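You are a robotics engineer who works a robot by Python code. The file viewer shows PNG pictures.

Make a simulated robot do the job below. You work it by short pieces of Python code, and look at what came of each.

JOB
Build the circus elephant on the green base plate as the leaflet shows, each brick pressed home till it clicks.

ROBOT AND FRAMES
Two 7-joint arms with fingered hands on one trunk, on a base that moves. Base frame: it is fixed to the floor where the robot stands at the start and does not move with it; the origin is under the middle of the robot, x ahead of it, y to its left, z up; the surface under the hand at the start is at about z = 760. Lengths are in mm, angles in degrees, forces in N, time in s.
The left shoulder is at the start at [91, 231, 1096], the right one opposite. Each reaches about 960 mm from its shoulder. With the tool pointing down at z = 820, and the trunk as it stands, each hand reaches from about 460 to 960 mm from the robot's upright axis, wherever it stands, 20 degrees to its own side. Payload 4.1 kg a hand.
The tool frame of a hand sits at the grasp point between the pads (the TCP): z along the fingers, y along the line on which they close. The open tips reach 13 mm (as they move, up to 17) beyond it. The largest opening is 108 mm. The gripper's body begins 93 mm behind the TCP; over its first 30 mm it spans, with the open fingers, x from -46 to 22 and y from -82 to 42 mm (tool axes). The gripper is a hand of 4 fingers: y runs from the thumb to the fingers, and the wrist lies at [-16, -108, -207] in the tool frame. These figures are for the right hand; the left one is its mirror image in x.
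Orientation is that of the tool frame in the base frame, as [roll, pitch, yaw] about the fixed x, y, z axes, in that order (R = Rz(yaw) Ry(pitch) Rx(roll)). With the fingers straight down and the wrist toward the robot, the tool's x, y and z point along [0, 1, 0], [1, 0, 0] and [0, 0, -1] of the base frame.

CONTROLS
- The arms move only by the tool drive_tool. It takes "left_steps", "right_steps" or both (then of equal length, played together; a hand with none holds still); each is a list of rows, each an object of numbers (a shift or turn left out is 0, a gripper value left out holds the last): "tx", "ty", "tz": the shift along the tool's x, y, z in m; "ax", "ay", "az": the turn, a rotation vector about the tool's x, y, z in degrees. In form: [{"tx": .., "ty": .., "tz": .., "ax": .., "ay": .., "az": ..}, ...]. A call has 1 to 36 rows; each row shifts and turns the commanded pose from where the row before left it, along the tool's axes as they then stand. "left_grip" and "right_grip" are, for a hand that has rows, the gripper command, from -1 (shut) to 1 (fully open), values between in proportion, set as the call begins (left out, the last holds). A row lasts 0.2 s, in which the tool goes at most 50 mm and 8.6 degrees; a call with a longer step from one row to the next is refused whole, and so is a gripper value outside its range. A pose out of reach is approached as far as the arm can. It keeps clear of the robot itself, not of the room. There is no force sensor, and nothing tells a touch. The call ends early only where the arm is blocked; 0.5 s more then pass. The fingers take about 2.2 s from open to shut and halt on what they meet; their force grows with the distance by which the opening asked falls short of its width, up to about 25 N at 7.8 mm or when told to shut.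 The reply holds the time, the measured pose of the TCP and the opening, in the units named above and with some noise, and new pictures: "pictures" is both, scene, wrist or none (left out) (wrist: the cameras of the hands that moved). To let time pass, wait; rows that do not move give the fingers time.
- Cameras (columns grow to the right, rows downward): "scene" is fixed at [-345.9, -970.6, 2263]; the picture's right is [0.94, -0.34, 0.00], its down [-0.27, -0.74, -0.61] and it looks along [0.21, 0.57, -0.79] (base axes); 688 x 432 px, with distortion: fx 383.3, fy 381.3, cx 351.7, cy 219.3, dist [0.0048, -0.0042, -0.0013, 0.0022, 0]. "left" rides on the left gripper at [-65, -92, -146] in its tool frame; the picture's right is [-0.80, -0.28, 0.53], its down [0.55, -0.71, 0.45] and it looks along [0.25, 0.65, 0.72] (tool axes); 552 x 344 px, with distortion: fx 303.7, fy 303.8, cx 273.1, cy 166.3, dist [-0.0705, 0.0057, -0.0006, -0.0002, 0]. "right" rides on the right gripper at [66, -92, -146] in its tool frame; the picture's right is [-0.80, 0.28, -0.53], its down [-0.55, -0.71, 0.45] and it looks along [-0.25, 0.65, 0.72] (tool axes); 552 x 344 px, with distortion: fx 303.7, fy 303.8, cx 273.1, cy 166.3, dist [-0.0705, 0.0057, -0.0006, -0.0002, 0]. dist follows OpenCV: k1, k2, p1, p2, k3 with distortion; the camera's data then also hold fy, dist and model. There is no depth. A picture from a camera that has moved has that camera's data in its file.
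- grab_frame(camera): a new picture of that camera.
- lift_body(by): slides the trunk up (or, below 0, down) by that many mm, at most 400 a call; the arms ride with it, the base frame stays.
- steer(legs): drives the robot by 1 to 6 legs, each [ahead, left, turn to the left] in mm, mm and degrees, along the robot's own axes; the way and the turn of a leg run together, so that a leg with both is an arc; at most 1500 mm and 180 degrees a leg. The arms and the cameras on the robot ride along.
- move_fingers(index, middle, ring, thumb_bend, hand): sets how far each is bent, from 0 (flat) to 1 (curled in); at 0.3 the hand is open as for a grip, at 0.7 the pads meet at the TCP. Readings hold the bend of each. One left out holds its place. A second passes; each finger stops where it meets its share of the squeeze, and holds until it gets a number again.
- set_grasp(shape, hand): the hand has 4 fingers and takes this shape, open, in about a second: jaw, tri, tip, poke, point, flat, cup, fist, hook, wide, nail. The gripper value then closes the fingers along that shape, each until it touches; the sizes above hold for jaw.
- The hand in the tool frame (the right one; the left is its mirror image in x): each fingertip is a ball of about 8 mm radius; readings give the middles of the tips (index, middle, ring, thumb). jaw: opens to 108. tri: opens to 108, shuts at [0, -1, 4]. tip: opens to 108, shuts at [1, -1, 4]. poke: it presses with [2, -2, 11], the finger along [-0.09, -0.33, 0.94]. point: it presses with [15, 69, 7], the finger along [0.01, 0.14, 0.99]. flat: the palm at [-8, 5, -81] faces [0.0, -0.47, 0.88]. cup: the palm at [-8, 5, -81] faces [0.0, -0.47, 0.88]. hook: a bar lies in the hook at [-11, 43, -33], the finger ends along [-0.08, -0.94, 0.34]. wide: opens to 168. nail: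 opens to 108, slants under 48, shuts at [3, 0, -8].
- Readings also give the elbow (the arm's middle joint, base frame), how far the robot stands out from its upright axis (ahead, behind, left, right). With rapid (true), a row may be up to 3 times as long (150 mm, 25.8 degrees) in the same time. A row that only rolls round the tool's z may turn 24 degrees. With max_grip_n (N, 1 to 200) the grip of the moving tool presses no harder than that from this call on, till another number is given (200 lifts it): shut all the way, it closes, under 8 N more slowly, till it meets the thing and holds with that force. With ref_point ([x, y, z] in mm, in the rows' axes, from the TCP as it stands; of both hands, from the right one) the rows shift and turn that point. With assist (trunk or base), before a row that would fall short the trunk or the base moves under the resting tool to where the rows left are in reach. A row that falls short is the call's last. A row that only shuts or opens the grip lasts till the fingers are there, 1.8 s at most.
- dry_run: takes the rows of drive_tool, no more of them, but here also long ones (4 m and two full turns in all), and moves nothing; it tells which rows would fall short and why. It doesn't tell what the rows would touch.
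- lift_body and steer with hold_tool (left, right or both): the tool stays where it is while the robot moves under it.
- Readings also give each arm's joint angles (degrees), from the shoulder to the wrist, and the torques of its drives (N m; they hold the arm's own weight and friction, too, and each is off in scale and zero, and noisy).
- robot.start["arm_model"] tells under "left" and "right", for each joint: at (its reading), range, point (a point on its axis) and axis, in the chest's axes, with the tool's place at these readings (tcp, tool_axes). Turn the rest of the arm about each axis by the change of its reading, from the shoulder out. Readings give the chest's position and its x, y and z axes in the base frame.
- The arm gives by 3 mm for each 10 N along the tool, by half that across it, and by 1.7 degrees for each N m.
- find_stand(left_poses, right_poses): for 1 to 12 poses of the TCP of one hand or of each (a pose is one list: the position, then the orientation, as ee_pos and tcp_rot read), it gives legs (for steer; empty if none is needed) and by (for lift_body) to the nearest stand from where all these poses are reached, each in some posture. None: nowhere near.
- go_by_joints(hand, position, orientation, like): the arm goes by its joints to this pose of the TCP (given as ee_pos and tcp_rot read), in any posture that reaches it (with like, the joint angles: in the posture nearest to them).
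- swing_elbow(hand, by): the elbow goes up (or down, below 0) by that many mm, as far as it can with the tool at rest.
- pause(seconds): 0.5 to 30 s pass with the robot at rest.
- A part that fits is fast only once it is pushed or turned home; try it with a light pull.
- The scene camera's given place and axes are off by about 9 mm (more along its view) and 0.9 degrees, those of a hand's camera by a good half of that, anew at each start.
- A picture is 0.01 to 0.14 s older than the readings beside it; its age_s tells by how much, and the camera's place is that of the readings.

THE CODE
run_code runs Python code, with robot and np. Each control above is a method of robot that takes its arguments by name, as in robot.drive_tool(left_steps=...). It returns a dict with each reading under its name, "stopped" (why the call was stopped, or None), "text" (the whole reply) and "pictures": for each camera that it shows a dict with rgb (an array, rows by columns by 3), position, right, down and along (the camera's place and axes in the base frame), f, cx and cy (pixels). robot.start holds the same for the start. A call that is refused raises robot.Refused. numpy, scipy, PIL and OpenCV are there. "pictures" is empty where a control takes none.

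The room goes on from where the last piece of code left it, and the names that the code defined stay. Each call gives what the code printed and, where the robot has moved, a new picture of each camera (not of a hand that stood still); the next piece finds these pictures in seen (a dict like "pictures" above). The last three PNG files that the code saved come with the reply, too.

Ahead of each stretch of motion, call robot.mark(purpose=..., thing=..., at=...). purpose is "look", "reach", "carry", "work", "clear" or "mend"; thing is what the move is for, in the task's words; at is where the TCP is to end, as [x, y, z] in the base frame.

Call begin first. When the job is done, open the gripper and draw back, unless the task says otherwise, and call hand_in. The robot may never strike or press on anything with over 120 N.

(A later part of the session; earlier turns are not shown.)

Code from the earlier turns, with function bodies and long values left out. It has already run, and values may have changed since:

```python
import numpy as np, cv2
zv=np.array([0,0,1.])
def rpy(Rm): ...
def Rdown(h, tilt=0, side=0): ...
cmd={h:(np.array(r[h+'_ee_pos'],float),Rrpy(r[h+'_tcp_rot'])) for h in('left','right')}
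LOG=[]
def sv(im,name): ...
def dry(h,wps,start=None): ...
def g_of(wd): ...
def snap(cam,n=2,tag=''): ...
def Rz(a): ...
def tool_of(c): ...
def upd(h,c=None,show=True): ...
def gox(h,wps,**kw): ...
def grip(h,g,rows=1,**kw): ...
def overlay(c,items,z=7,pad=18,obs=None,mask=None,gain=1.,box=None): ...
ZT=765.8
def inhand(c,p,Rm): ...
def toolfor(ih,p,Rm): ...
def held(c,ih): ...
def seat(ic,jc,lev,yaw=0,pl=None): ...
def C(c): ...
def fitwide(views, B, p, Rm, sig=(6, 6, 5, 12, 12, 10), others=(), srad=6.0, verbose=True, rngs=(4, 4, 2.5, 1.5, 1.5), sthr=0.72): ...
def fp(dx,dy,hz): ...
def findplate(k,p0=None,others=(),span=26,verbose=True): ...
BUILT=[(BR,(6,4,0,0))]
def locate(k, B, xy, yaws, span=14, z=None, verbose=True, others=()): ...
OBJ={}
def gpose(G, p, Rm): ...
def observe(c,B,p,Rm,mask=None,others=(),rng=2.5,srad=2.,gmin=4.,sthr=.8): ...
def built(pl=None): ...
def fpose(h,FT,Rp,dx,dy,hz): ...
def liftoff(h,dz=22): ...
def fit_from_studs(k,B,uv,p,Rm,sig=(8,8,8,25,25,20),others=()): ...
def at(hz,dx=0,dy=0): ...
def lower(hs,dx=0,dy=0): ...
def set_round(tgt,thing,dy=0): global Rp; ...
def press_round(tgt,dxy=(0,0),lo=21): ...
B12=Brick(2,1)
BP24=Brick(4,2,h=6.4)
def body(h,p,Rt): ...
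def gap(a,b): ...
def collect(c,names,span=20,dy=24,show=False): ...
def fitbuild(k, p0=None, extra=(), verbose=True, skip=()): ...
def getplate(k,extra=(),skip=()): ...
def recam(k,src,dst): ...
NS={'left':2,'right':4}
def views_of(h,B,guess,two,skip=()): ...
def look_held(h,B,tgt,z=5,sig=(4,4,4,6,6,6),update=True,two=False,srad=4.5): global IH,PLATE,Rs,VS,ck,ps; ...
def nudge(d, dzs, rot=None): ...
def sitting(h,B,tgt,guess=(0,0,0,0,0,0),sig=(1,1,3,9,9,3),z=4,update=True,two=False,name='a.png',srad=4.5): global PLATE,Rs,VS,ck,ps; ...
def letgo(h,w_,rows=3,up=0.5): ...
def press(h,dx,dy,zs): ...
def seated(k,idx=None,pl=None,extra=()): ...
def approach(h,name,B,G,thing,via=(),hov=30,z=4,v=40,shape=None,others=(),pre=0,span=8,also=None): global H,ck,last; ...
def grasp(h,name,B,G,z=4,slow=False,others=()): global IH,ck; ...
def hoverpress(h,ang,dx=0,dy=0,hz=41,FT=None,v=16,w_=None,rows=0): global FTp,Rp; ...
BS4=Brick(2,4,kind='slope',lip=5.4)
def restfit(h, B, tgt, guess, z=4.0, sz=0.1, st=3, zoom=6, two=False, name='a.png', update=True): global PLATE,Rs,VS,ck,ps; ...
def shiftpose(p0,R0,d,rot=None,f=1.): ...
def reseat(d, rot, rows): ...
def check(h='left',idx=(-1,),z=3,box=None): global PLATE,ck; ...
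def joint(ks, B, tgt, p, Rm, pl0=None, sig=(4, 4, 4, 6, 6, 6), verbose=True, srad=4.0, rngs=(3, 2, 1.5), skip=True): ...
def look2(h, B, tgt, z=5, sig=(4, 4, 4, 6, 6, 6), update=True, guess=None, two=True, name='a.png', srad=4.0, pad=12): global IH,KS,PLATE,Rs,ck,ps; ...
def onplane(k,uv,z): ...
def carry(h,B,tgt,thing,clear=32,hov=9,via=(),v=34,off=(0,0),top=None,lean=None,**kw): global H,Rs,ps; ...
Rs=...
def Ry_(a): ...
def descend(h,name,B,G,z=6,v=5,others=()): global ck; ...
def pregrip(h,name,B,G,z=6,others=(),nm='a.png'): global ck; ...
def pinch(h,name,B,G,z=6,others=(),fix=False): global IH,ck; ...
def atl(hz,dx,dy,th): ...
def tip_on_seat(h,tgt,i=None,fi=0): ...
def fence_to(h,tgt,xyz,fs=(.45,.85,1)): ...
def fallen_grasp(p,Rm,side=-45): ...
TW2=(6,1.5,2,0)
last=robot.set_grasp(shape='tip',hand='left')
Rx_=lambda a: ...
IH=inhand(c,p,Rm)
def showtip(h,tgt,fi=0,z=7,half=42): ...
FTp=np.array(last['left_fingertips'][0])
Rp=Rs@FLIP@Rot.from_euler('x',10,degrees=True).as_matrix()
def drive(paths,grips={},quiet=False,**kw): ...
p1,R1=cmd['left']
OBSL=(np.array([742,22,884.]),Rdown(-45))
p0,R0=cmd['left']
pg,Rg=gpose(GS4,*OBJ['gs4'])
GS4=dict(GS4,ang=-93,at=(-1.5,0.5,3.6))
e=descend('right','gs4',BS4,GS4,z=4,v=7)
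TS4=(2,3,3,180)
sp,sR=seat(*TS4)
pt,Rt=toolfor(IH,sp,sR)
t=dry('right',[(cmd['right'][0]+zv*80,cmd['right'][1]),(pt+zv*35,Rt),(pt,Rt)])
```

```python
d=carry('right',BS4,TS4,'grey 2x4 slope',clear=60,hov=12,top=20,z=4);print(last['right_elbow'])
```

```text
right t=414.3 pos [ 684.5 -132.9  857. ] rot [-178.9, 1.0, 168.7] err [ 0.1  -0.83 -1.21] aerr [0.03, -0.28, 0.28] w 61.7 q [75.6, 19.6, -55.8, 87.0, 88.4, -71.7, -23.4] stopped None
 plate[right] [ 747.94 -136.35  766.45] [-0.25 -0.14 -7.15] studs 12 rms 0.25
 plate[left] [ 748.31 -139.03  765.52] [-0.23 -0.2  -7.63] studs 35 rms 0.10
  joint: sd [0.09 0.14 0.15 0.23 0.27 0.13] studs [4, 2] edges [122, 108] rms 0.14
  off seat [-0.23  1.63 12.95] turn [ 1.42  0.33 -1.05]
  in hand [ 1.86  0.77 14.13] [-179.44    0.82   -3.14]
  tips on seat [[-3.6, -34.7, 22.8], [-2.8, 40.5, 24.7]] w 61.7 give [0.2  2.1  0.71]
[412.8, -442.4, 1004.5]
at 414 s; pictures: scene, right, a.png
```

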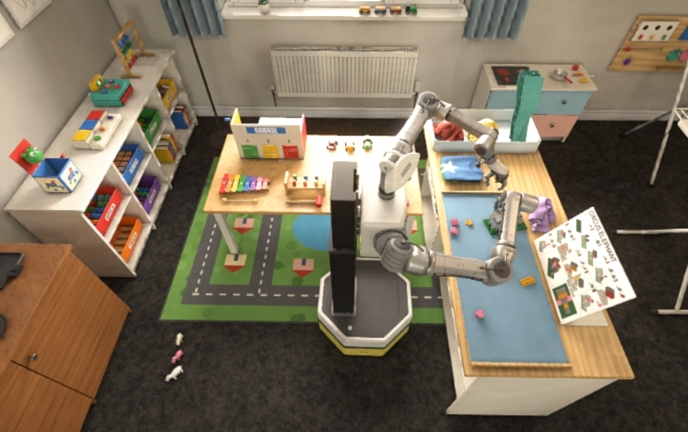

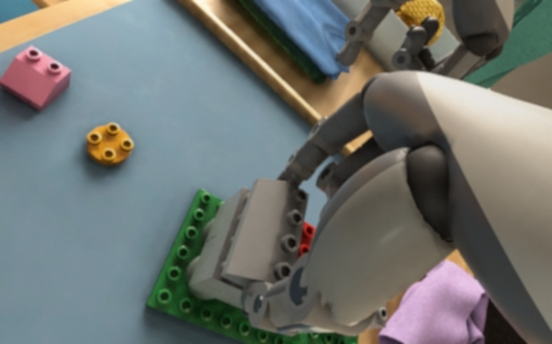

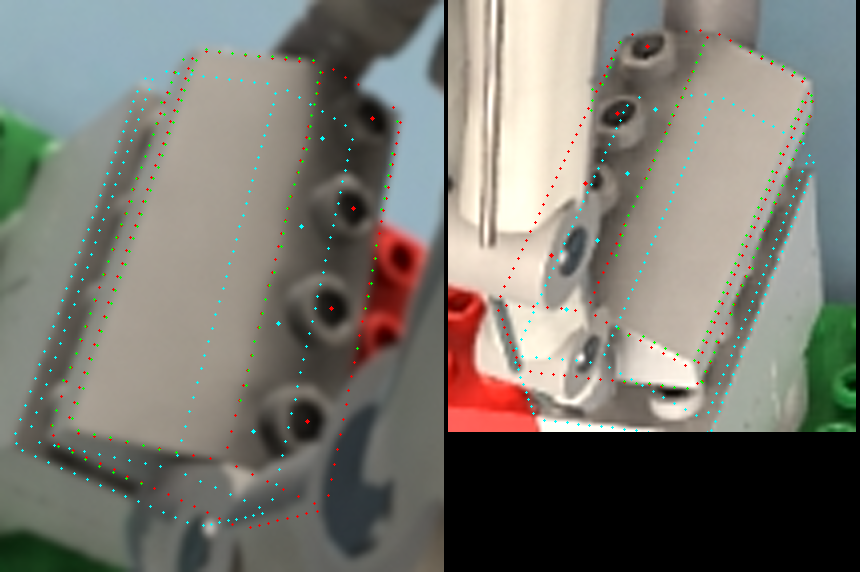

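```python
lower([10,7.5,5.6,4.8])
d=look2('right',BS4,TS4,update=False,z=4)
```

```text
right t=415.6 pos [ 684.  -131.9  848.7] rot [-179.9, 0.5, 169.7] err [-0.39 -1.07 -1.32] aerr [-0.35, -0.13, 0.26] w 61.4 q [74.5, 19.4, -55.5, 86.6, 89.0, -71.2, -25.3] stopped None
 plate[right] [ 746.88 -136.23  766.23] [-0.23  0.03 -7.11] studs 10 rms 0.15
 plate[left] [ 748.   -138.96  765.55] [-0.24 -0.14 -7.61] studs 33 rms 0.12
  joint: sd [0.09 0.15 0.16 0.26 0.27 0.14] studs [4, 2] edges [123, 110] rms 0.26
  off seat [-0.08 -0.15  4.15] turn [0.21 2.73 0.03]
  in hand [ 1.08  1.02 14.43] [-179.46   -1.78   -3.28]
  tips on seat [[-3.1, -35.8, 14.9], [-2.6, 39.1, 15.4]] w 61.4 give [-1.54  0.1  -0.54]
at 416 s; pictures: scene, right, a.png
```

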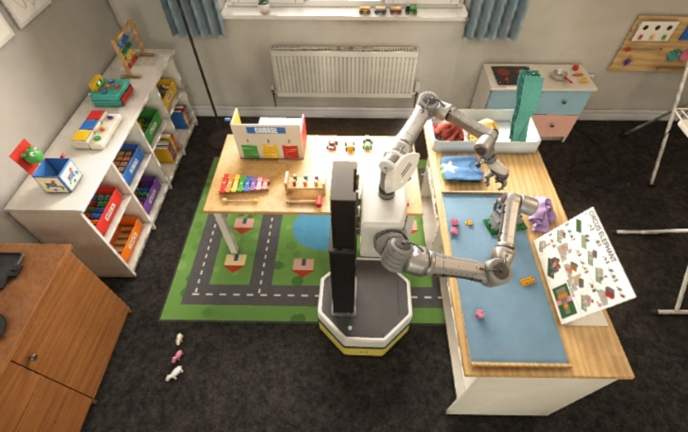

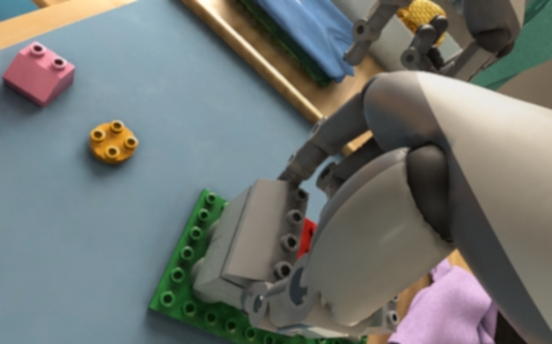

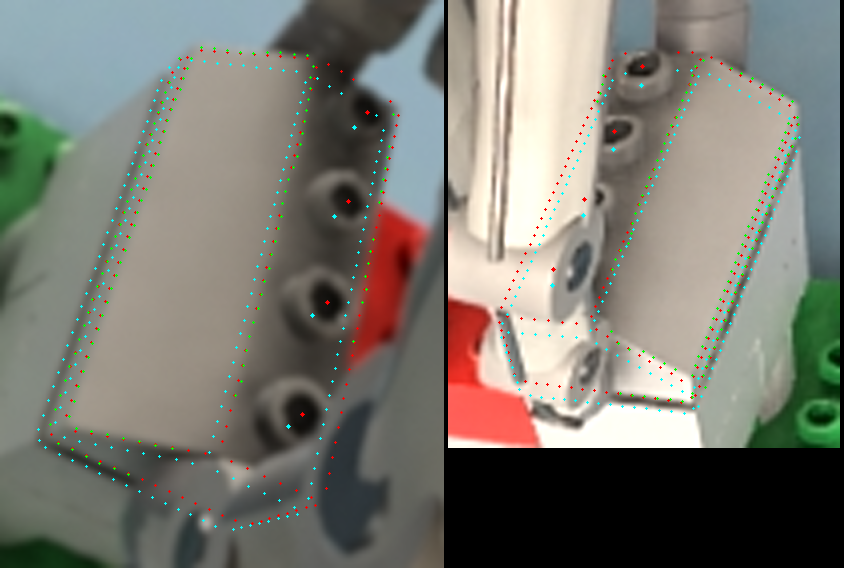

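```python
upd('right',look2.c,False);PLATE=joint.P[0];ps,Rs=seat(*TS4)
reseat((0,-0.1),None,[(1,-1.1)])
letgo('right',76,rows=3,up=0.6)
d=look2('right',BS4,TS4,guess=(0,0,3.3,0,0,0),z=4,name='b.png')
if np.abs(d[0][:2]).max()<0.8:
    robot.mark(purpose='work',thing='grey 2x4 slope: press home',at=(ps+zv*30).tolist())
    hoverpress('right',-91.5,dx=0.5,dy=0,hz=39,FT=(0,-0.7,3.6),w_=17,rows=7)
    d=look2('right',BS4,TS4,guess=(0,0,3.3,0,0,0),z=4)
```

```text
right t=416.3 pos [ 685.1 -131.1  848.5] rot [-179.9, 0.5, 169.7] err [ 0.72 -0.18 -0.42] aerr [-0.35, -0.13, 0.26] w 61.4 q [74.5, 19.3, -55.5, 86.5, 89.0, -71.2, -25.4] stopped None
 plate[right] [ 747.52 -136.06  765.75] [-0.16  0.23 -6.91] studs 9 rms 0.14
 plate[left] [ 747.92 -139.02  765.52] [-0.2  -0.13 -7.62] studs 32 rms 0.12
  joint: sd [0.1  0.17 0.18 0.25 0.29 0.14] studs [3, 2] edges [138, 120] rms 0.32
  off seat [-0.06 -0.36  4.04] turn [-0.4   1.42  0.19]
  tips on seat [[-3.9, -43.9, 14.5], [-2.7, 46.7, 14.5]] w 75.7 give [ 0.52  0.01 -0.61]
right t=420.0 pos [ 684.1 -129.1  873.8] rot [-180.0, -0.6, 171.7] err [ 0.54 -0.1  -0.73] aerr [0.08, -0.07, 0.35] w 25.2 q [77.0, 18.9, -54.4, 84.3, 92.8, -73.5, -27.4] stopped None
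 plate[right] [ 746.74 -137.2   765.48] [-0.28  0.34 -7.04] studs 12 rms 0.17
 plate[left] [ 747.94 -139.    765.5 ] [-0.15 -0.14 -7.61] studs 35 rms 0.11
  joint: sd [0.08 0.11 0.15 0.24 0.32 0.15] studs [1, 1] edges [113, 137] rms 0.20
  off seat [-0.15  0.19  3.91] turn [0.87 1.37 0.03]
  tips on seat [[-0.7, -19.3, 38.5], [-1.3, 19.1, 39.5]] w 25.2 give [ 0.56 -0.33 -0.11]
at 420 s; pictures: scene, right, b.png, a.png
```

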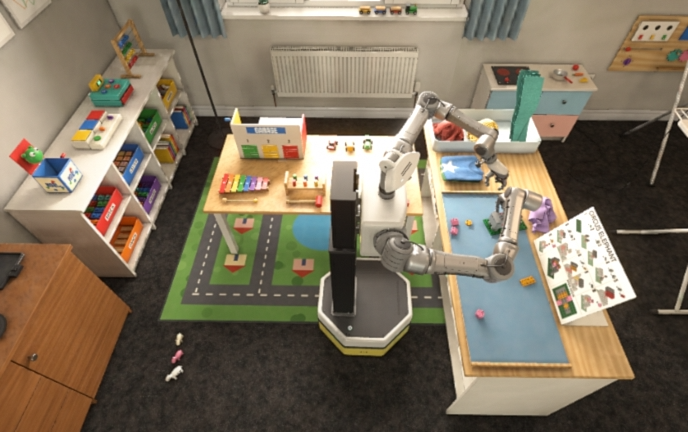

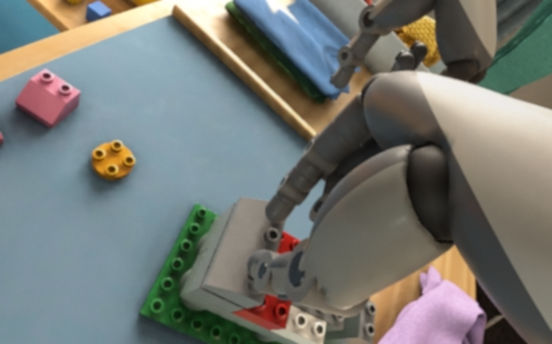

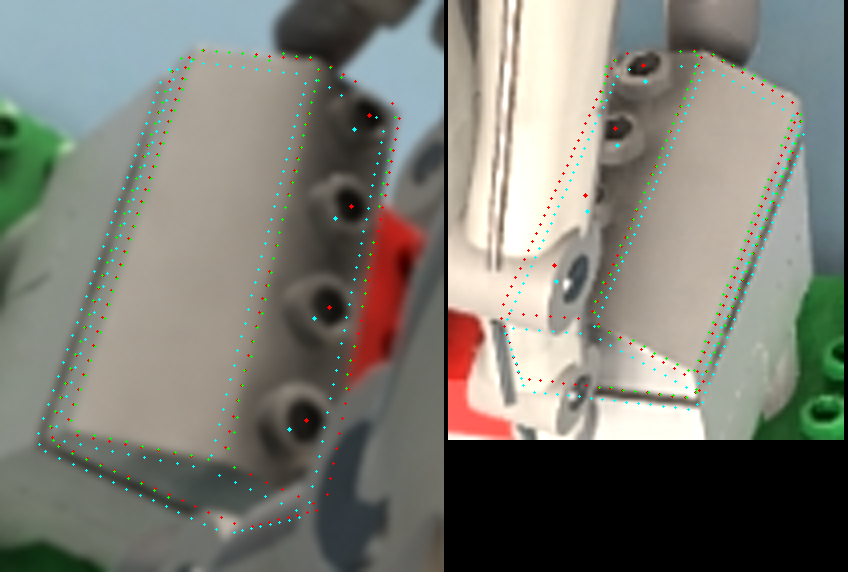

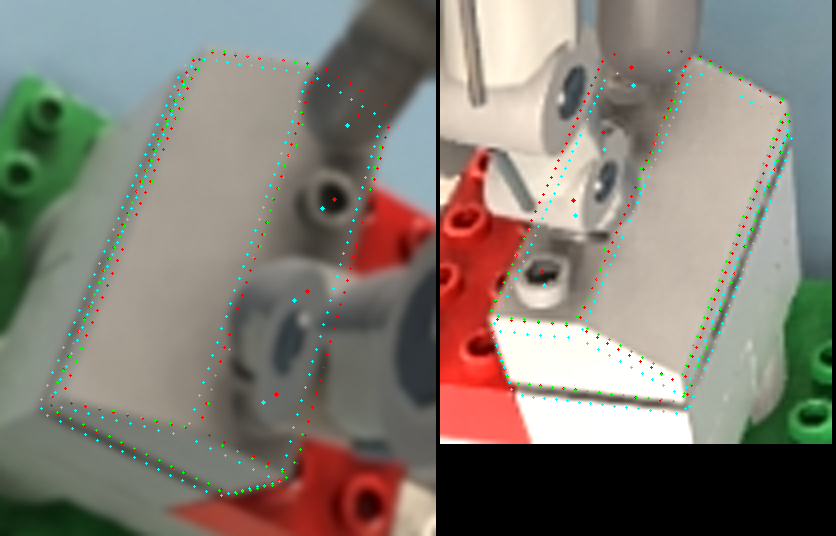

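```python
press('right',1.8,0,[35,32,29,26,23,20,20])
d=look2('right',BS4,TS4,guess=(0,0,2.5,0,0,0),z=5,update=False)
```

```text
right t=422.2 pos [ 680.6 -129.6  861.8] rot [-179.5, -0.5, 171.1] err [-0.06 -0.15  6.52] aerr [0.05, 0.01, -0.03] w 15.4 q [75.9, 19.0, -55.3, 85.2, 91.3, -72.8, -26.5] stopped None
 plate[right] [ 746.53 -135.71  765.73] [-0.22  0.23 -7.17] studs 13 rms 0.32
 plate[left] [ 746.69 -138.95  766.16] [-0.17 -0.1  -7.72] studs 36 rms 0.10
  joint: sd [0.09 0.12 0.16 0.24 0.36 0.18] studs [1, 1] edges [93, 106] rms 0.23
  off seat [-0.06  0.21  2.01] turn [-2.36  0.12 -0.22]
  tips on seat [[3.7, -5.9, 30.2], [3.8, 10.2, 30.0]] w 15.4 give [-0.91  1.05  7.87]
at 422 s; pictures: scene, right, a.png
```

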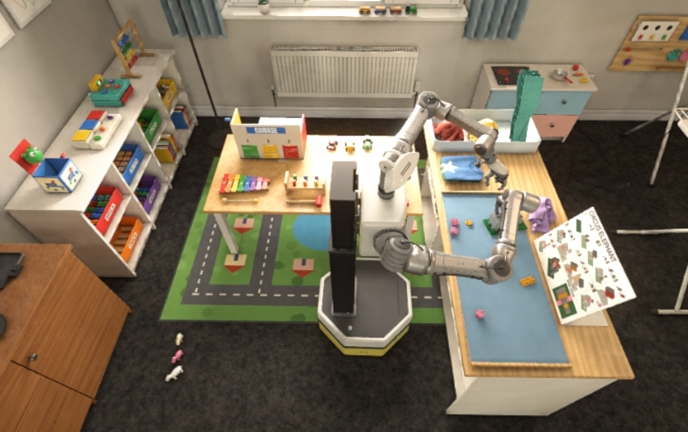

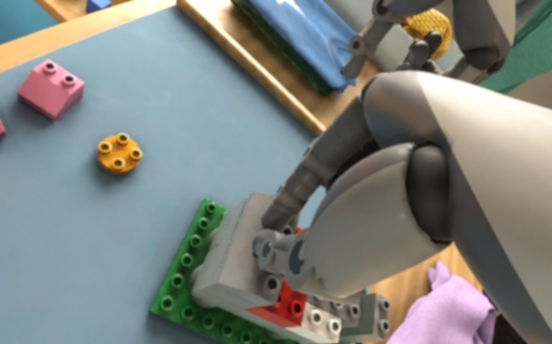

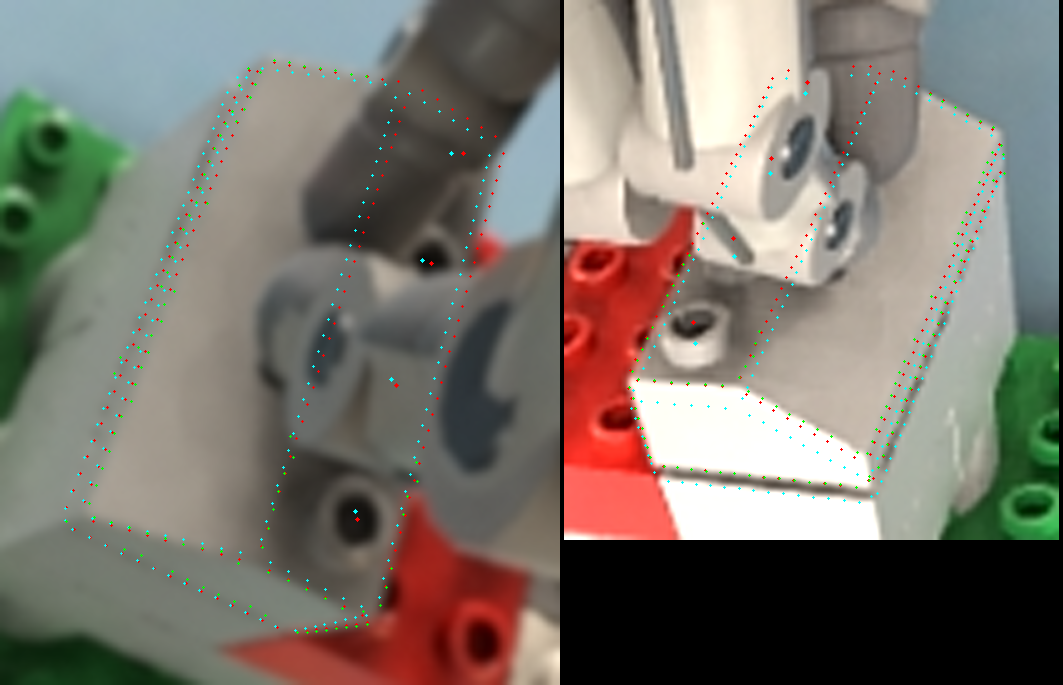

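```python
drive({'right':[fpose('right',FTp,Rp,x,y,z) for x,y,z in[(1,-1,18),(0.3,-2,16),(0,-3,14),(0,-3.5,12.5),(0,-3.5,12.5)]]})
d=look2('right',BS4,TS4,guess=(0,0,1,-1,0,0),z=5,update=False)
```

```text
right t=423.7 pos [ 680.4 -126.   860.8] rot [-179.3, -0.2, 171.0] err [-2.46  0.23 13.04] aerr [-0.19, -0.26, -0.13] w 18.3 q [76.1, 18.4, -55.5, 84.6, 91.0, -72.7, -26.5] stopped None
 plate[right] [ 746.51 -136.53  766.39] [-0.43  0.1  -7.21] studs 12 rms 0.26
 plate[left] [ 747.88 -137.98  766.58] [-0.08 -0.22 -7.69] studs 33 rms 0.11
  joint: sd [0.11 0.13 0.18 0.26 0.46 0.21] studs [1, 1] edges [73, 79] rms 0.22
  off seat [0.01 0.31 0.3 ] turn [ 0.82 -0.18 -0.45]
  tips on seat [[3.9, -13.0, 28.2], [3.4, 9.2, 29.3]] w 18.3 give [-3.01  0.53 14.44]
at 424 s; pictures: scene, right, a.png
```

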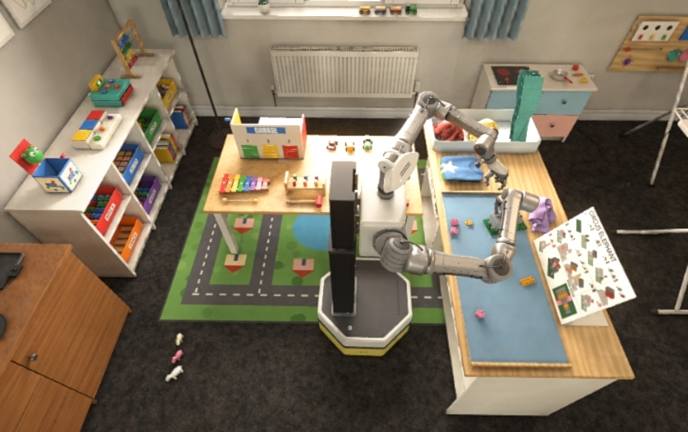

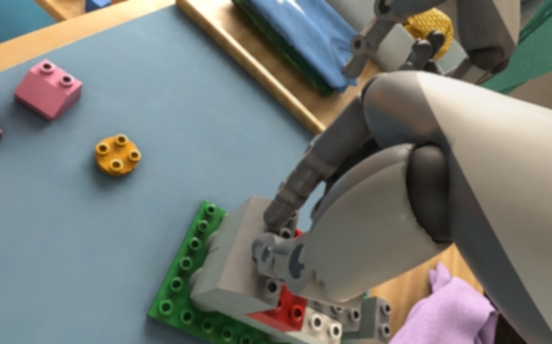

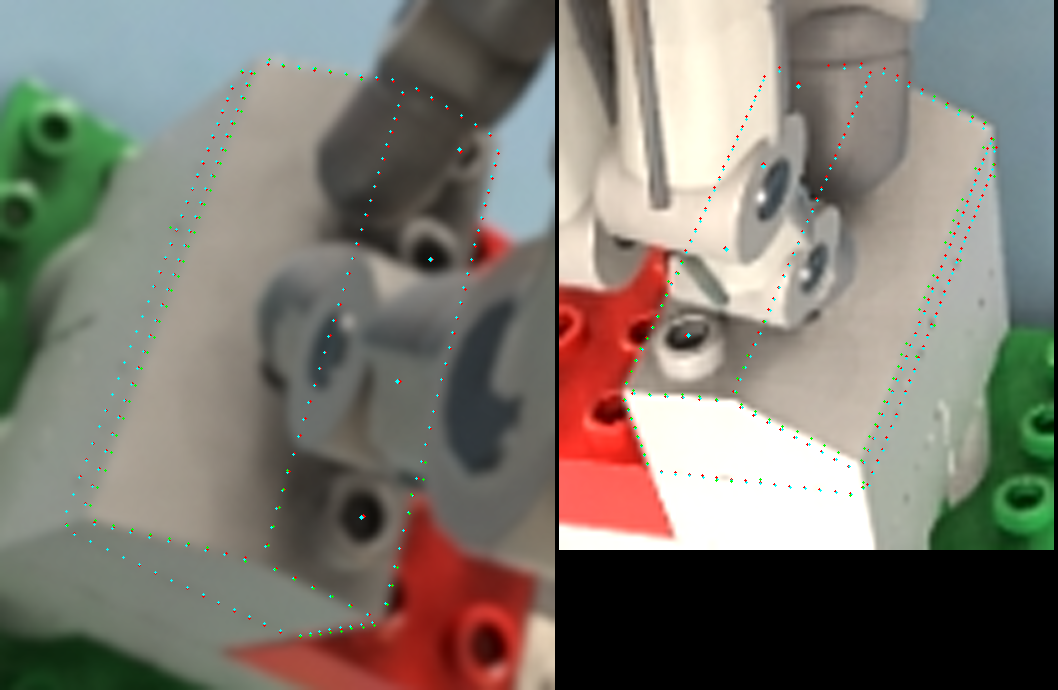

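```python
drive({'right':[fpose('right',FTp,Rp,x,y,z) for x,y,z in[(0.3,-2,10.5),(0.5,-1.5,10.5),(1,-1.5,15),(1.7,-1,20),(2.3,-1,25),(2.8,-1,29),(3,-1,34),(3,0,46)]]},quiet=True)
BUILT.append((BS4,TS4))
GY=dict(ang=-3,pt=(0,0,8.8),at=(-1.5,0.5,3.5),open=76,close=52,force=5,tilt=0.8)
pg,Rg=gpose(GY,*OBJ['yp']);print(pg,rpy(Rg))
p0,R0=cmd['right']
e=approach('right','yp',BP24,GY,'yellow 2x4 plate',via=[(p0+np.array([0,-45,12]),Rdown(72)),(pg+zv*65+np.array([3,35,0]),Rdown(8))],hov=34,span=8,z=4)
check('left')
sv(overlay(C(LOG[-2]),[(BP24,*OBJ['yp'])],z=5),'b.png')
```

```text
[ 664.19 -443.25  778.09] [179.2    0.    87.53]
right t=428.9 pos [ 665.5 -445.7  813.2] rot [179.4, 0.5, 87.3] err [ 2.48 -1.06 -0.68] aerr [-0.24, 0.02, 0.19] w 78.5 q [54.5, 47.6, -52.7, 108.3, 44.2, -73.1, 48.4] stopped None
 coarse 0.59 667.6733689143305 -445.26871426075274 0.528945019315848
 fit p [ 667.03 -445.17  766.58] rpy [-0.06 -0.07  1.02] sd [0.16 0.13 0.31 0.18 0.17 0.12] edges 106 med 0.14 studs 8 rms 0.08
  moved from guess [ 2.36 -0.4   0.78] 0.5
 plate[left] [ 747.03 -138.73  765.91] [-0.08 -0.19 -7.76] studs 42 rms 0.12
   brick (2, 3, 3, 180) dz 0.10 +- 0.07 tilt [-0.09 -0.48] studs 4 edges 127
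  plate from start [20.83 -9.53  0.11] 22.9
at 429 s; pictures: scene, right, a.png, b.png
```

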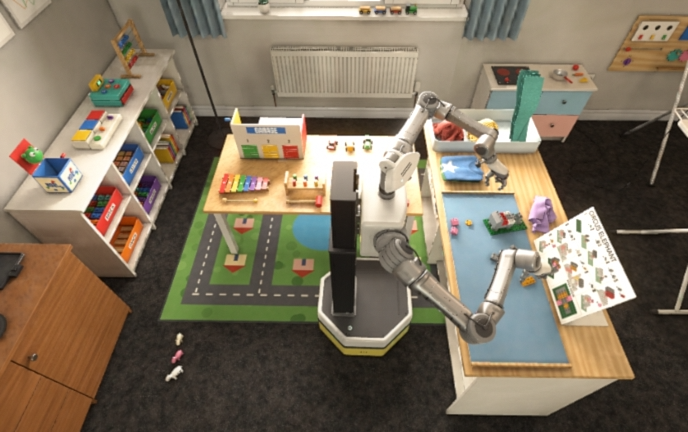

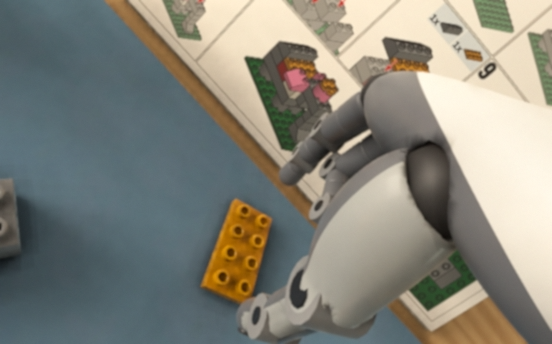

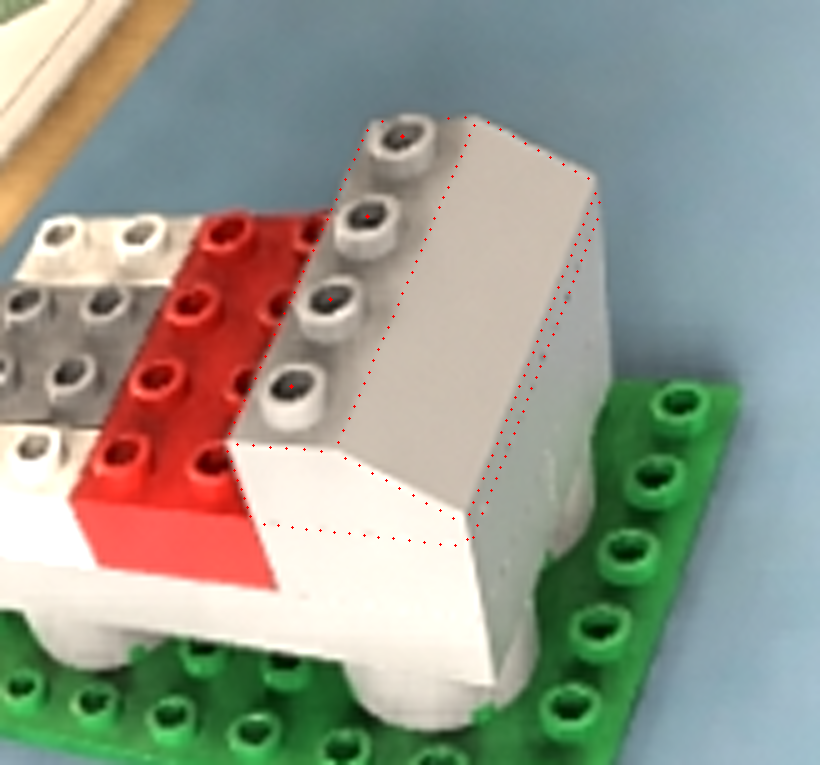

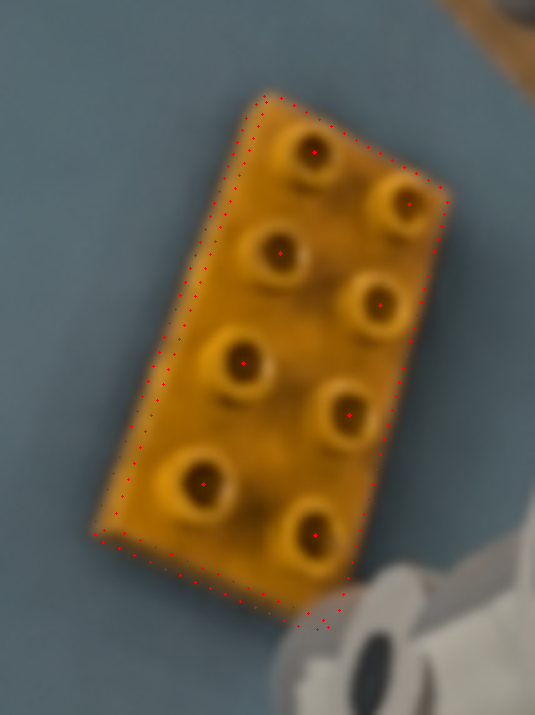

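```python
H='right';upd('right',LOG[-2],False)
e=descend('right','yp',BP24,GY,z=5,v=8)
```

```text
right t=430.4 pos [ 663.5 -443.4  780.2] rot [179.3, 0.0, 87.9] err [ 0.16 -0.56  0.77] aerr [-0.24, 0.07, 0.2] w 78.5 q [52.1, 46.9, -54.5, 106.9, 41.6, -69.5, 48.4] stopped None
 fit p [ 665.05 -445.44  765.44] rpy [-0.06 -0.18  1.18] sd [0.17 0.14 0.28 0.2  0.19 0.13] edges 99 med 0.20 studs 8 rms 0.11
  tips on brick [[44.1, -0.3, 10.3], [-48.0, -0.3, 9.9]]
  tool off [-1.24  0.55  1.45] [0.18 0.01 0.27]
at 430 s; pictures: scene, right, a.png
```

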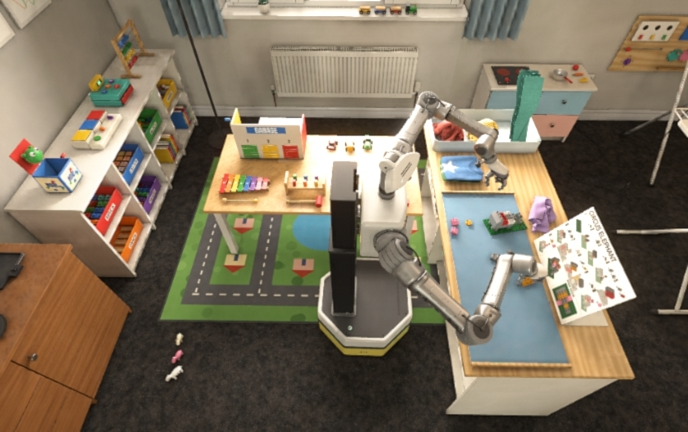

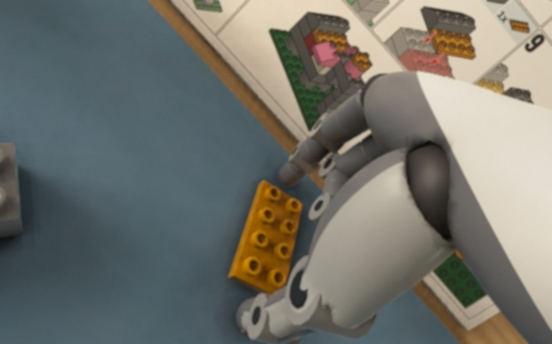

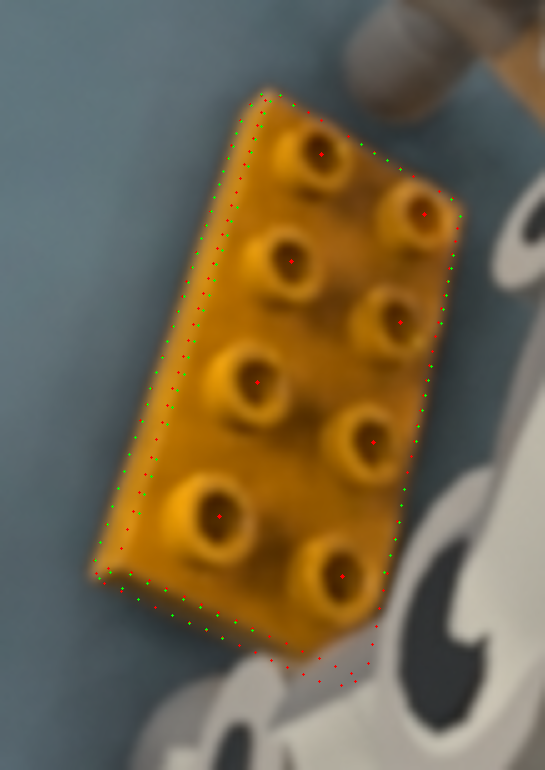

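```python
p0,R0=cmd['right'];drive({'right':[(p0+OBJ['yp'][1]@np.array([1.4,0,-1.9]),R0)]})
pinch('right','yp',BP24,GY,z=5)
TY=(4,3,3,90);robot.mark(purpose='carry',thing='yellow 2x4 plate',at=toolfor(IH,*seat(*TY))[0].tolist())
p0,R0=cmd['right'];drive({'right':[(p0+zv*z,R0) for z in(4,12)]})
c=snap('right',NS['right'],tag='lifted');k=C(c)
p,Rm=fitwide([(k,None)],BP24,*held(c,IH),sig=(3,3,3,5,5,5));IH=inhand(c,p,Rm);print(IH[0],rpy(IH[1]),p[2]-ZT)
sv(overlay(k,[(BP24,p,Rm)],z=5),'a.png')
```

```text
right t=431.0 pos [ 666.6 -443.5  777.8] rot [179.6, -0.1, 87.9] err [ 1.86 -0.68  0.27] aerr [-0.13, 0.37, 0.2] w 78.6 q [52.4, 46.6, -54.6, 106.2, 42.0, -69.5, 48.1] stopped None
 grip right 431.7 w 62.8 [[0.0, 35.9, 4.3], [-10.4, -3.8, -56.7], [-26.9, -6.8, -64.8], [-3.6, -41.4, 3.5]] None
 fit p [ 664.4  -444.43  767.21] rpy [ 0.49 -0.17  1.35] sd [0.26 0.19 0.41 0.37 0.34 0.15] edges 92 med 0.23 studs 7 rms 0.13
  in hand [-1.06 -1.59 13.13] [-179.45   -0.52   86.57] brick moved [-0.65  1.01  1.77] [0.55 0.02 0.17]
  tips on brick [[37.4, -1.1, 9.2], [-40.0, -0.1, 9.3]]
right t=432.6 pos [ 666.8 -444.3  788.8] rot [179.3, -0.2, 87.9] err [ 2.06 -1.48 -0.73] aerr [-0.04, 0.06, 0.2] w 47.7 q [52.9, 47.0, -54.1, 106.9, 42.6, -70.2, 48.1] stopped None
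 fit p [ 664.48 -444.81  766.75] rpy [ 0.01 -0.68  1.03] sd [0.29 0.2  0.46 0.4  0.41 0.17] edges 92 med 0.19 studs 7 rms 0.14
[-0.73 -1.39 22.34] [-179.86   -0.17   87.03] 0.954438865647262
at 433 s; pictures: scene, right, b.png, a.png
```

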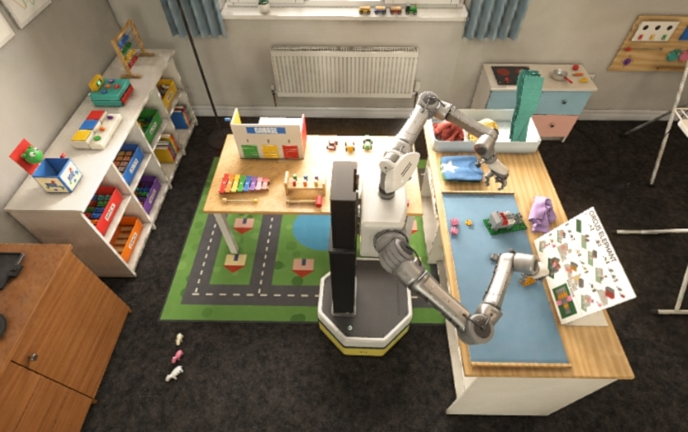

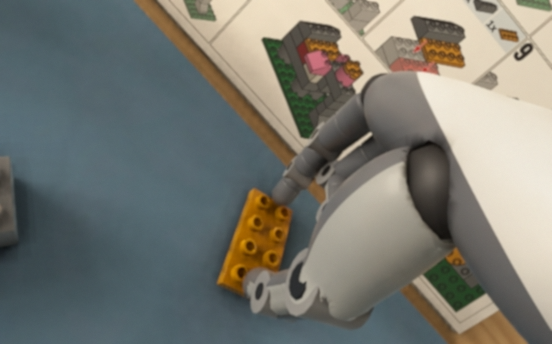

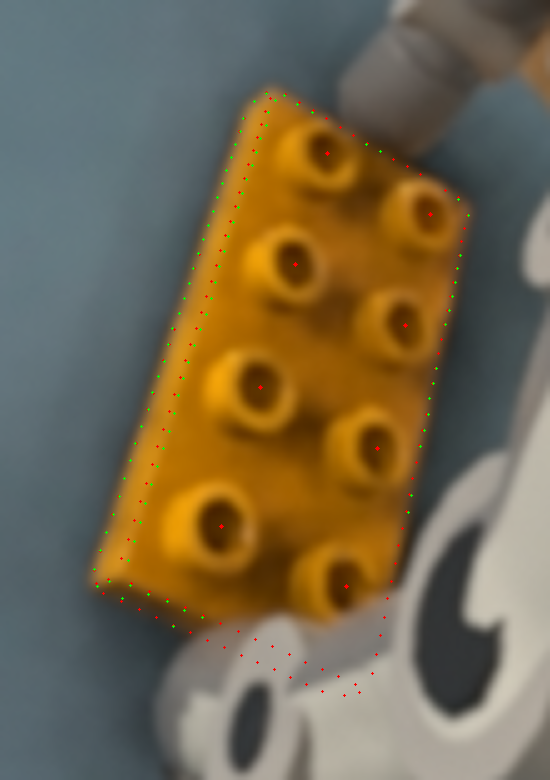

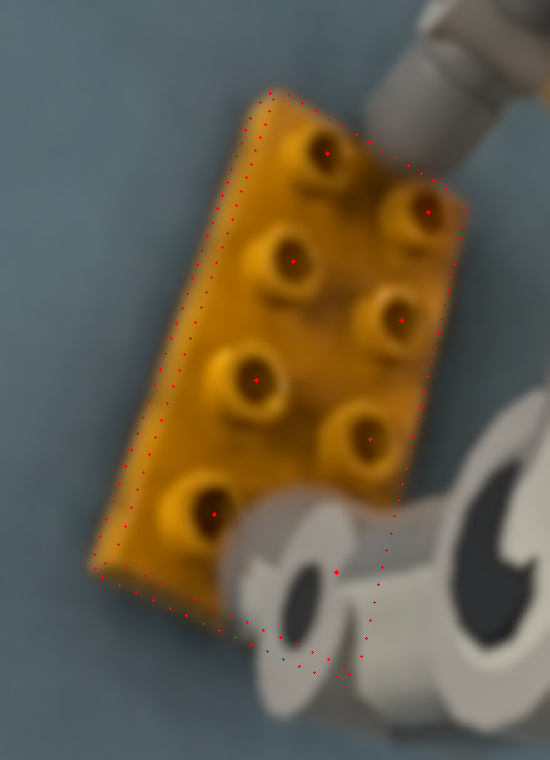

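```python
OBJ['yp']=(p,Rz(rpy(Rm)[2]))
robot.mark(purpose='mend',thing='yellow 2x4 plate: grip anew',at=p0.tolist())
drive({'right':[(p0+zv*z,R0) for z in(12,11.5,10,6,2.5,0.3)]},{'right':g_of(76)})
e=pregrip('right','yp',BP24,GY,z=5)
grip('right',g_of(48),rows=5,max_grip_n=10)
c=snap('right',NS['right'],tag='held');k=C(c)
p,Rm=fitwide([(k,None)],BP24,*OBJ['yp'],sig=(3,3,3,5,5,5));IH=inhand(c,p,Rm);print(IH[0],rpy(IH[1]),p[2]-ZT)
pt,Rt=tool_of(c);ft=np.array(last['right_fingertips']);print('tips on brick',((ft@Rt.T+pt-p)@Rm).round(1)[[0,3]],last['right_ee_pos'],cmd['right'][0])
sv(overlay(k,[(BP24,p,Rm)],z=5),'b.png')
```

```text
right t=434.9 pos [ 665.9 -444.3  778.5] rot [179.5, -0.1, 87.9] err [ 1.16 -1.48  0.67] aerr [-0.13, 0.27, 0.2] w 78.2 q [52.2, 46.6, -54.4, 106.3, 41.9, -69.5, 47.9] stopped None
 fit p [ 664.75 -444.9   766.67] rpy [ 0.14 -0.08  0.87] sd [0.17 0.13 0.28 0.2  0.19 0.12] edges 99 med 0.18 studs 8 rms 0.13
  tips on brick [[46.7, -1.4, 9.7], [-45.6, -2.1, 9.6]]
  tool off [ 1.15 -0.71  0.97] [ 0.3  -0.22 -0.16]
 grip right 436.4 w 61.4 [[-0.5, 33.5, 4.9], [-10.0, -3.8, -54.8], [-27.1, -6.6, -63.9], [-4.2, -42.1, 2.5]] None
 fit p [ 662.6  -444.68  766.75] rpy [ 0.09 -0.6   1.55] sd [0.28 0.2  0.44 0.38 0.37 0.16] edges 88 med 0.28 studs 7 rms 0.11
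[-0.73 -2.95 13.64] [-179.78   -0.02   86.46] 0.9536731593041168
tips on brick [[ 36.4  -2.    8.8]
 [-39.3  -1.   11.1]] [665.9, -444.3, 779.0] [ 664.74 -442.82  777.83]
at 436 s; pictures: scene, right, a.png, b.png
```

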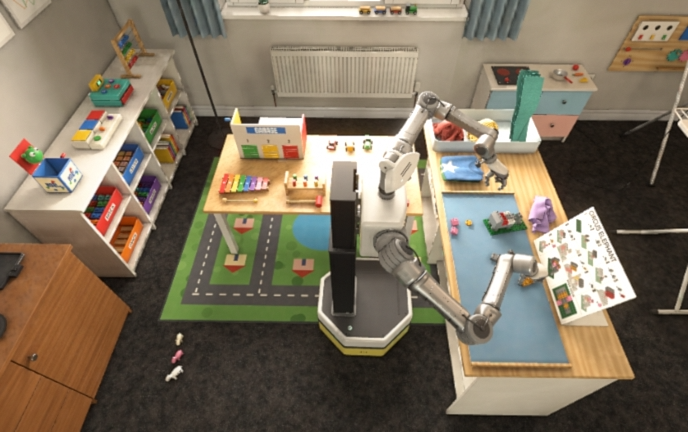

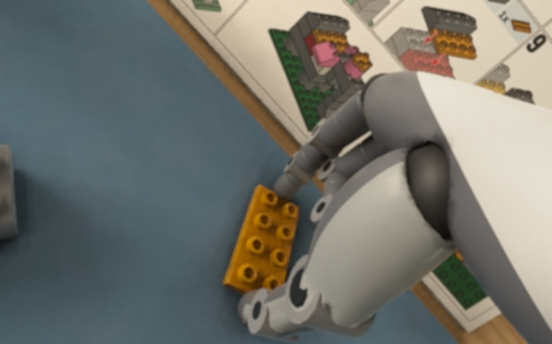

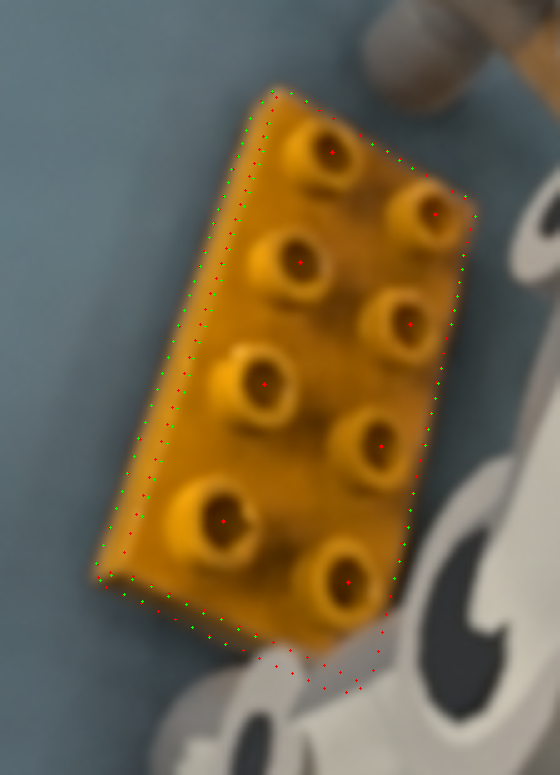

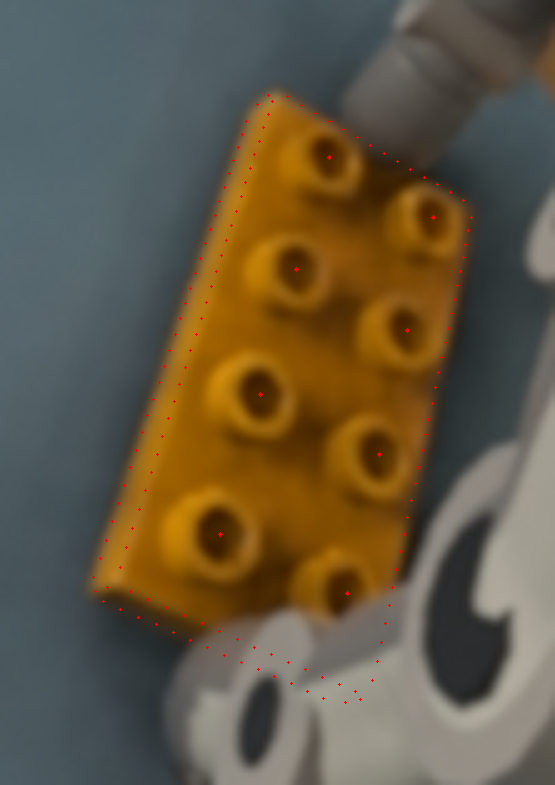

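```python
p0,R0=cmd['right'];drive({'right':[(p0+zv*z,R0) for z in(0.8,1.6,2.4,3.4,4.6,6,8)]})
c=snap('right',NS['right'],tag='lifted');k=C(c)
p,Rm=fitwide([(k,None)],BP24,*held(c,IH),sig=(3,3,3,5,5,5));IH=inhand(c,p,Rm);print(IH[0],rpy(IH[1]),p[2]-ZT,last['right_fingertips'])
pt,Rt=tool_of(c);ft=np.array(last['right_fingertips']);print('tips on brick',((ft@Rt.T+pt-p)@Rm).round(1)[[0,3]])
sv(overlay(k,[(BP24,p,Rm)],z=5),'a.png')
```

```text
right t=438.3 pos [ 665.9 -443.2  785.9] rot [179.2, 0.0, 87.8] err [ 1.16 -0.38  0.07] aerr [-0.25, -0.03, 0.1] w 42.7 q [52.5, 46.9, -54.1, 107.0, 42.1, -70.1, 48.2] stopped None
 fit p [ 662.92 -443.18  766.39] rpy [-0.09 -1.19  1.34] sd [0.29 0.21 0.47 0.45 0.42 0.16] edges 83 med 0.23 studs 6 rms 0.07
[-1.55 -2.11 20.56] [179.86   0.4   86.7 ] 0.5941873387819214 [[0.1, 25.5, 4.2], [-9.9, -3.5, -58.0], [-27.4, -6.2, -66.1], [-2.3, -33.3, 2.6]]
tips on brick [[ 27.8   0.   16.2]
 [-31.1   1.   18.2]]
at 438 s; pictures: scene, right, a.png
```

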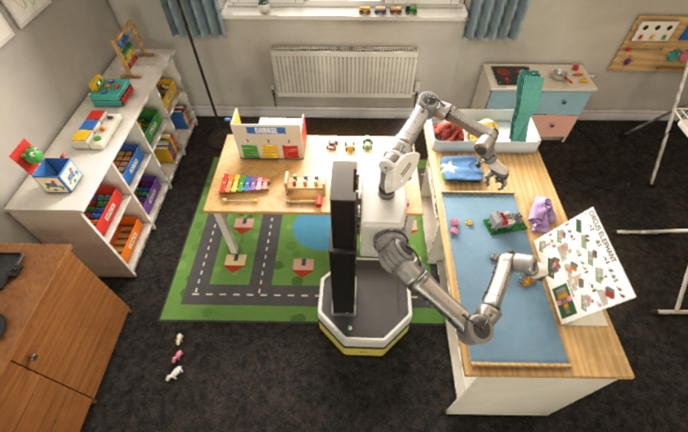

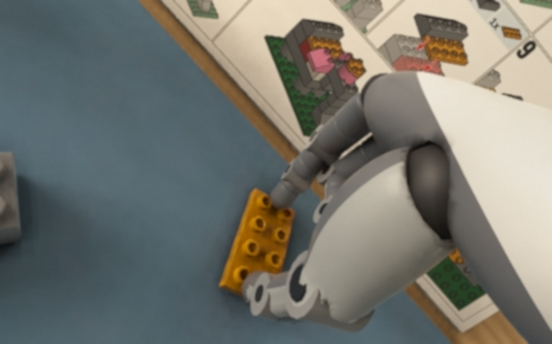

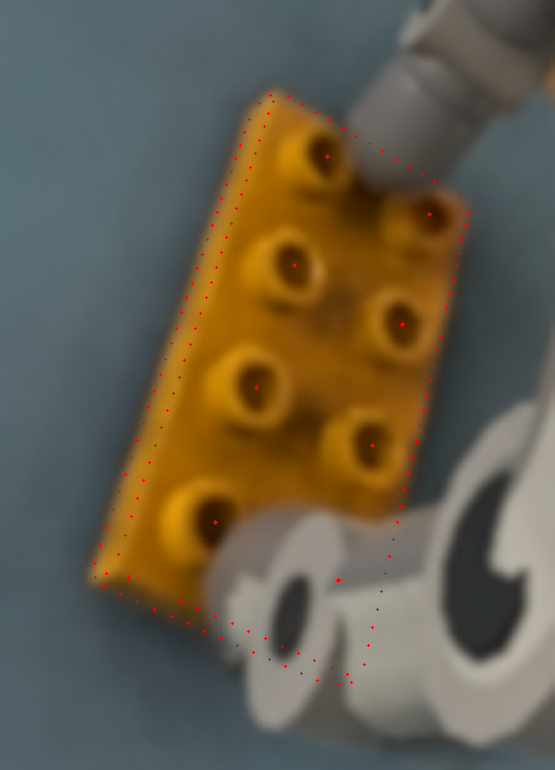

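```python
cs=snap('scene',2);cl=snap('left',2);cr=snap('right',2)
from PIL import Image
def up2(c,z=2): return np.array(Image.fromarray(np.clip(c['rgb'],0,255).astype(np.uint8)).resize((c['rgb'].shape[1]*z,c['rgb'].shape[0]*z),Image.LANCZOS))
sv(up2(cs),'a.png');sv(up2(cl),'b.png');sv(up2(cr),'c.png')
print({k:v for k,v in last.items() if k not in('pictures','text')})
print({k:(v[0].round(1),rpy(v[1])) for k,v in OBJ.items()})
print(BUILT and [t for _,t in BUILT]); print(PLATE[0],rpy(PLATE[1]))
```

```text
{'stopped': None, 't': 438.3, 'left_ee_pos': [744.4, 20.5, 881.7], 'left_tcp_rot': [179.5, 0.2, 45.3], 'left_width': 43.8, 'left_shape': 'tip', 'left_bend': [0.54, 0.93, 0.95, 0.54], 'left_fingertips': [[0.3, 28.7, 4.1], [9.3, -3.9, -51.1], [26.8, -7.1, -60.5], [1.4, -28.5, 3.4]], 'left_joint angles': [75.0, 85.5, -78.6, 102.7, -88.4, 41.9, -167.9], 'left_joint torques': [10.51, 4.87, 10.52, -1.52, 0.9, -1.51, -0.28], 'left_elbow': [508.4, 401.3, 1148.1], 'right_ee_pos': [665.9, -443.2, 785.9], 'right_tcp_rot': [179.2, 0.0, 87.8], 'right_width': 42.7, 'right_shape': 'tip', 'right_bend': [0.56, 0.97, 0.99, 0.51], 'right_fingertips': [[0.1, 25.5, 4.2], [-9.9, -3.5, -58.0], [-27.4, -6.2, -66.1], [-2.3, -33.3, 2.6]], 'right_joint angles': [52.5, 46.9, -54.1, 107.0, 42.1, -70.1, 48.2], 'right_joint torques': [21.27, 8.7, 8.61, 3.36, -0.77, 0.35, 0.05], 'right_elbow': [251.8, -602.1, 938.2], "right joints allow a turn about the tool's z of": [130.0, -200.0], 'trunk travel left (down, up)': [-574.0, 366.0], 'robot x, y, heading': [68.4, -48.4, -20.7], 'stands out': [750.0, 289.0, 643.0, 539.0], 'chest position': [67.4, -57.3, 1070.5], 'chest axes': [[0.9358, -0.3526, -0.0039], [0.3526, 0.9357, 0.0095], [0.0003, -0.0102, 0.9999]]}
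{'leg9': (array([ 705. , -318.4,  766.3]), array([ 0.  , -0.06, 12.59])), 'leg8': (array([ 615.9, -235.9,  765.9]), array([  0.04,  -0.13, -27.93])), 'leg1': (array([578.3,  96.7, 765.7]), array([-0.01,  0.  , 23.94])), 'B26': (array([ 567.7, -711. ,  766.2]), array([-0.01, -0.35, 59.36])), 'A26': (array([ 493.5, -559.1,  767.4]), array([  0.06,  -0.18, -16.79])), 'g12a': (array([ 534.6, -626. ,  765.7]), array([ -0.02,   0.05, -66.65])), 'g12b': (array([ 657.1, -601.1,  766. ]), array([ 0.1 , -0.01, 60.81])), 'g23': (array([ 539.9, -457.9,  766.3]), array([0.13, 0.09, 6.18])), 'g24a': (array([ 602.4, -305.1,  765.8]), array([  0.  ,   0.  , -50.06])), 'g24b': (array([ 617.9, -537.2,  766. ]), array([ -0.03,  -0.03, -93.7 ])), 'l8': (array([ 615.9, -235. ,  765.8]), array([  0.  ,   0.  , -27.96])), 'l9': (array([ 704.2, -320.2,  765.8]), array([ 0.  ,  0.  , 12.56])), 'pr': (array([ 382.6, -512.5,  765.5]), array([  0.05,   0.07, -39.37])), 'w1': (array([675.3,  42.2, 766.3]), array([-0.17,  0.26, -7.22])), 'w2': (array([ 424.6, -703.6,  767.2]), array([ 0.33, -0.  , 60.04])), 'yp': (array([ 664.8, -444.9,  766.7]), array([ 0.14, -0.08,  0.87])), 'gs': (array([ 471.7, -151.1,  765.8]), array([   0.02,   -0.09, -130.42])), 'gs2': (array([ 814.2, -155.2,  777.1]), array([0.03, 0.16, 3.68])), 'red': (array([741.7,  13.3, 766. ]), array([-0.25,  0.13, 47.93])), 'pkA': (array([487.2, -96.7, 765.8]), array([  0.04,   0.01, -38.52])), 'pkB': (array([515.7, -48.6, 765.8]), array([ -0.07,  -0.02, -98.65])), 'yr': (array([581.1, -71.9, 765.4]), array([  0.01,   0.02, -29.39])), 'gs4': (array([ 330.5, -664.5,  767.1]), array([-0.46, -0.13, 68.4 ]))}
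[(6, 4, 0, 0), (6, 2, 0, 0), (2, 4, 0, 0), (2, 2, 0, 0), (4, 4, 1, 180), (4, 2, 1, 0), (10, 3, 0, 0), (9.5, 3, 1, -90), (4, 3, 2, 90), (2, 3, 2, -90), (9.5, 3, 2, 90), (6.5, 3, 2, 0), (6, 4.5, 2, 0), (6, 1.5, 2, 0), (2, 3, 3, 180)]
[ 747.03 -138.73  765.91] [-0.08 -0.19 -7.76]
at 438 s; pictures: a.png, b.png, c.png
```

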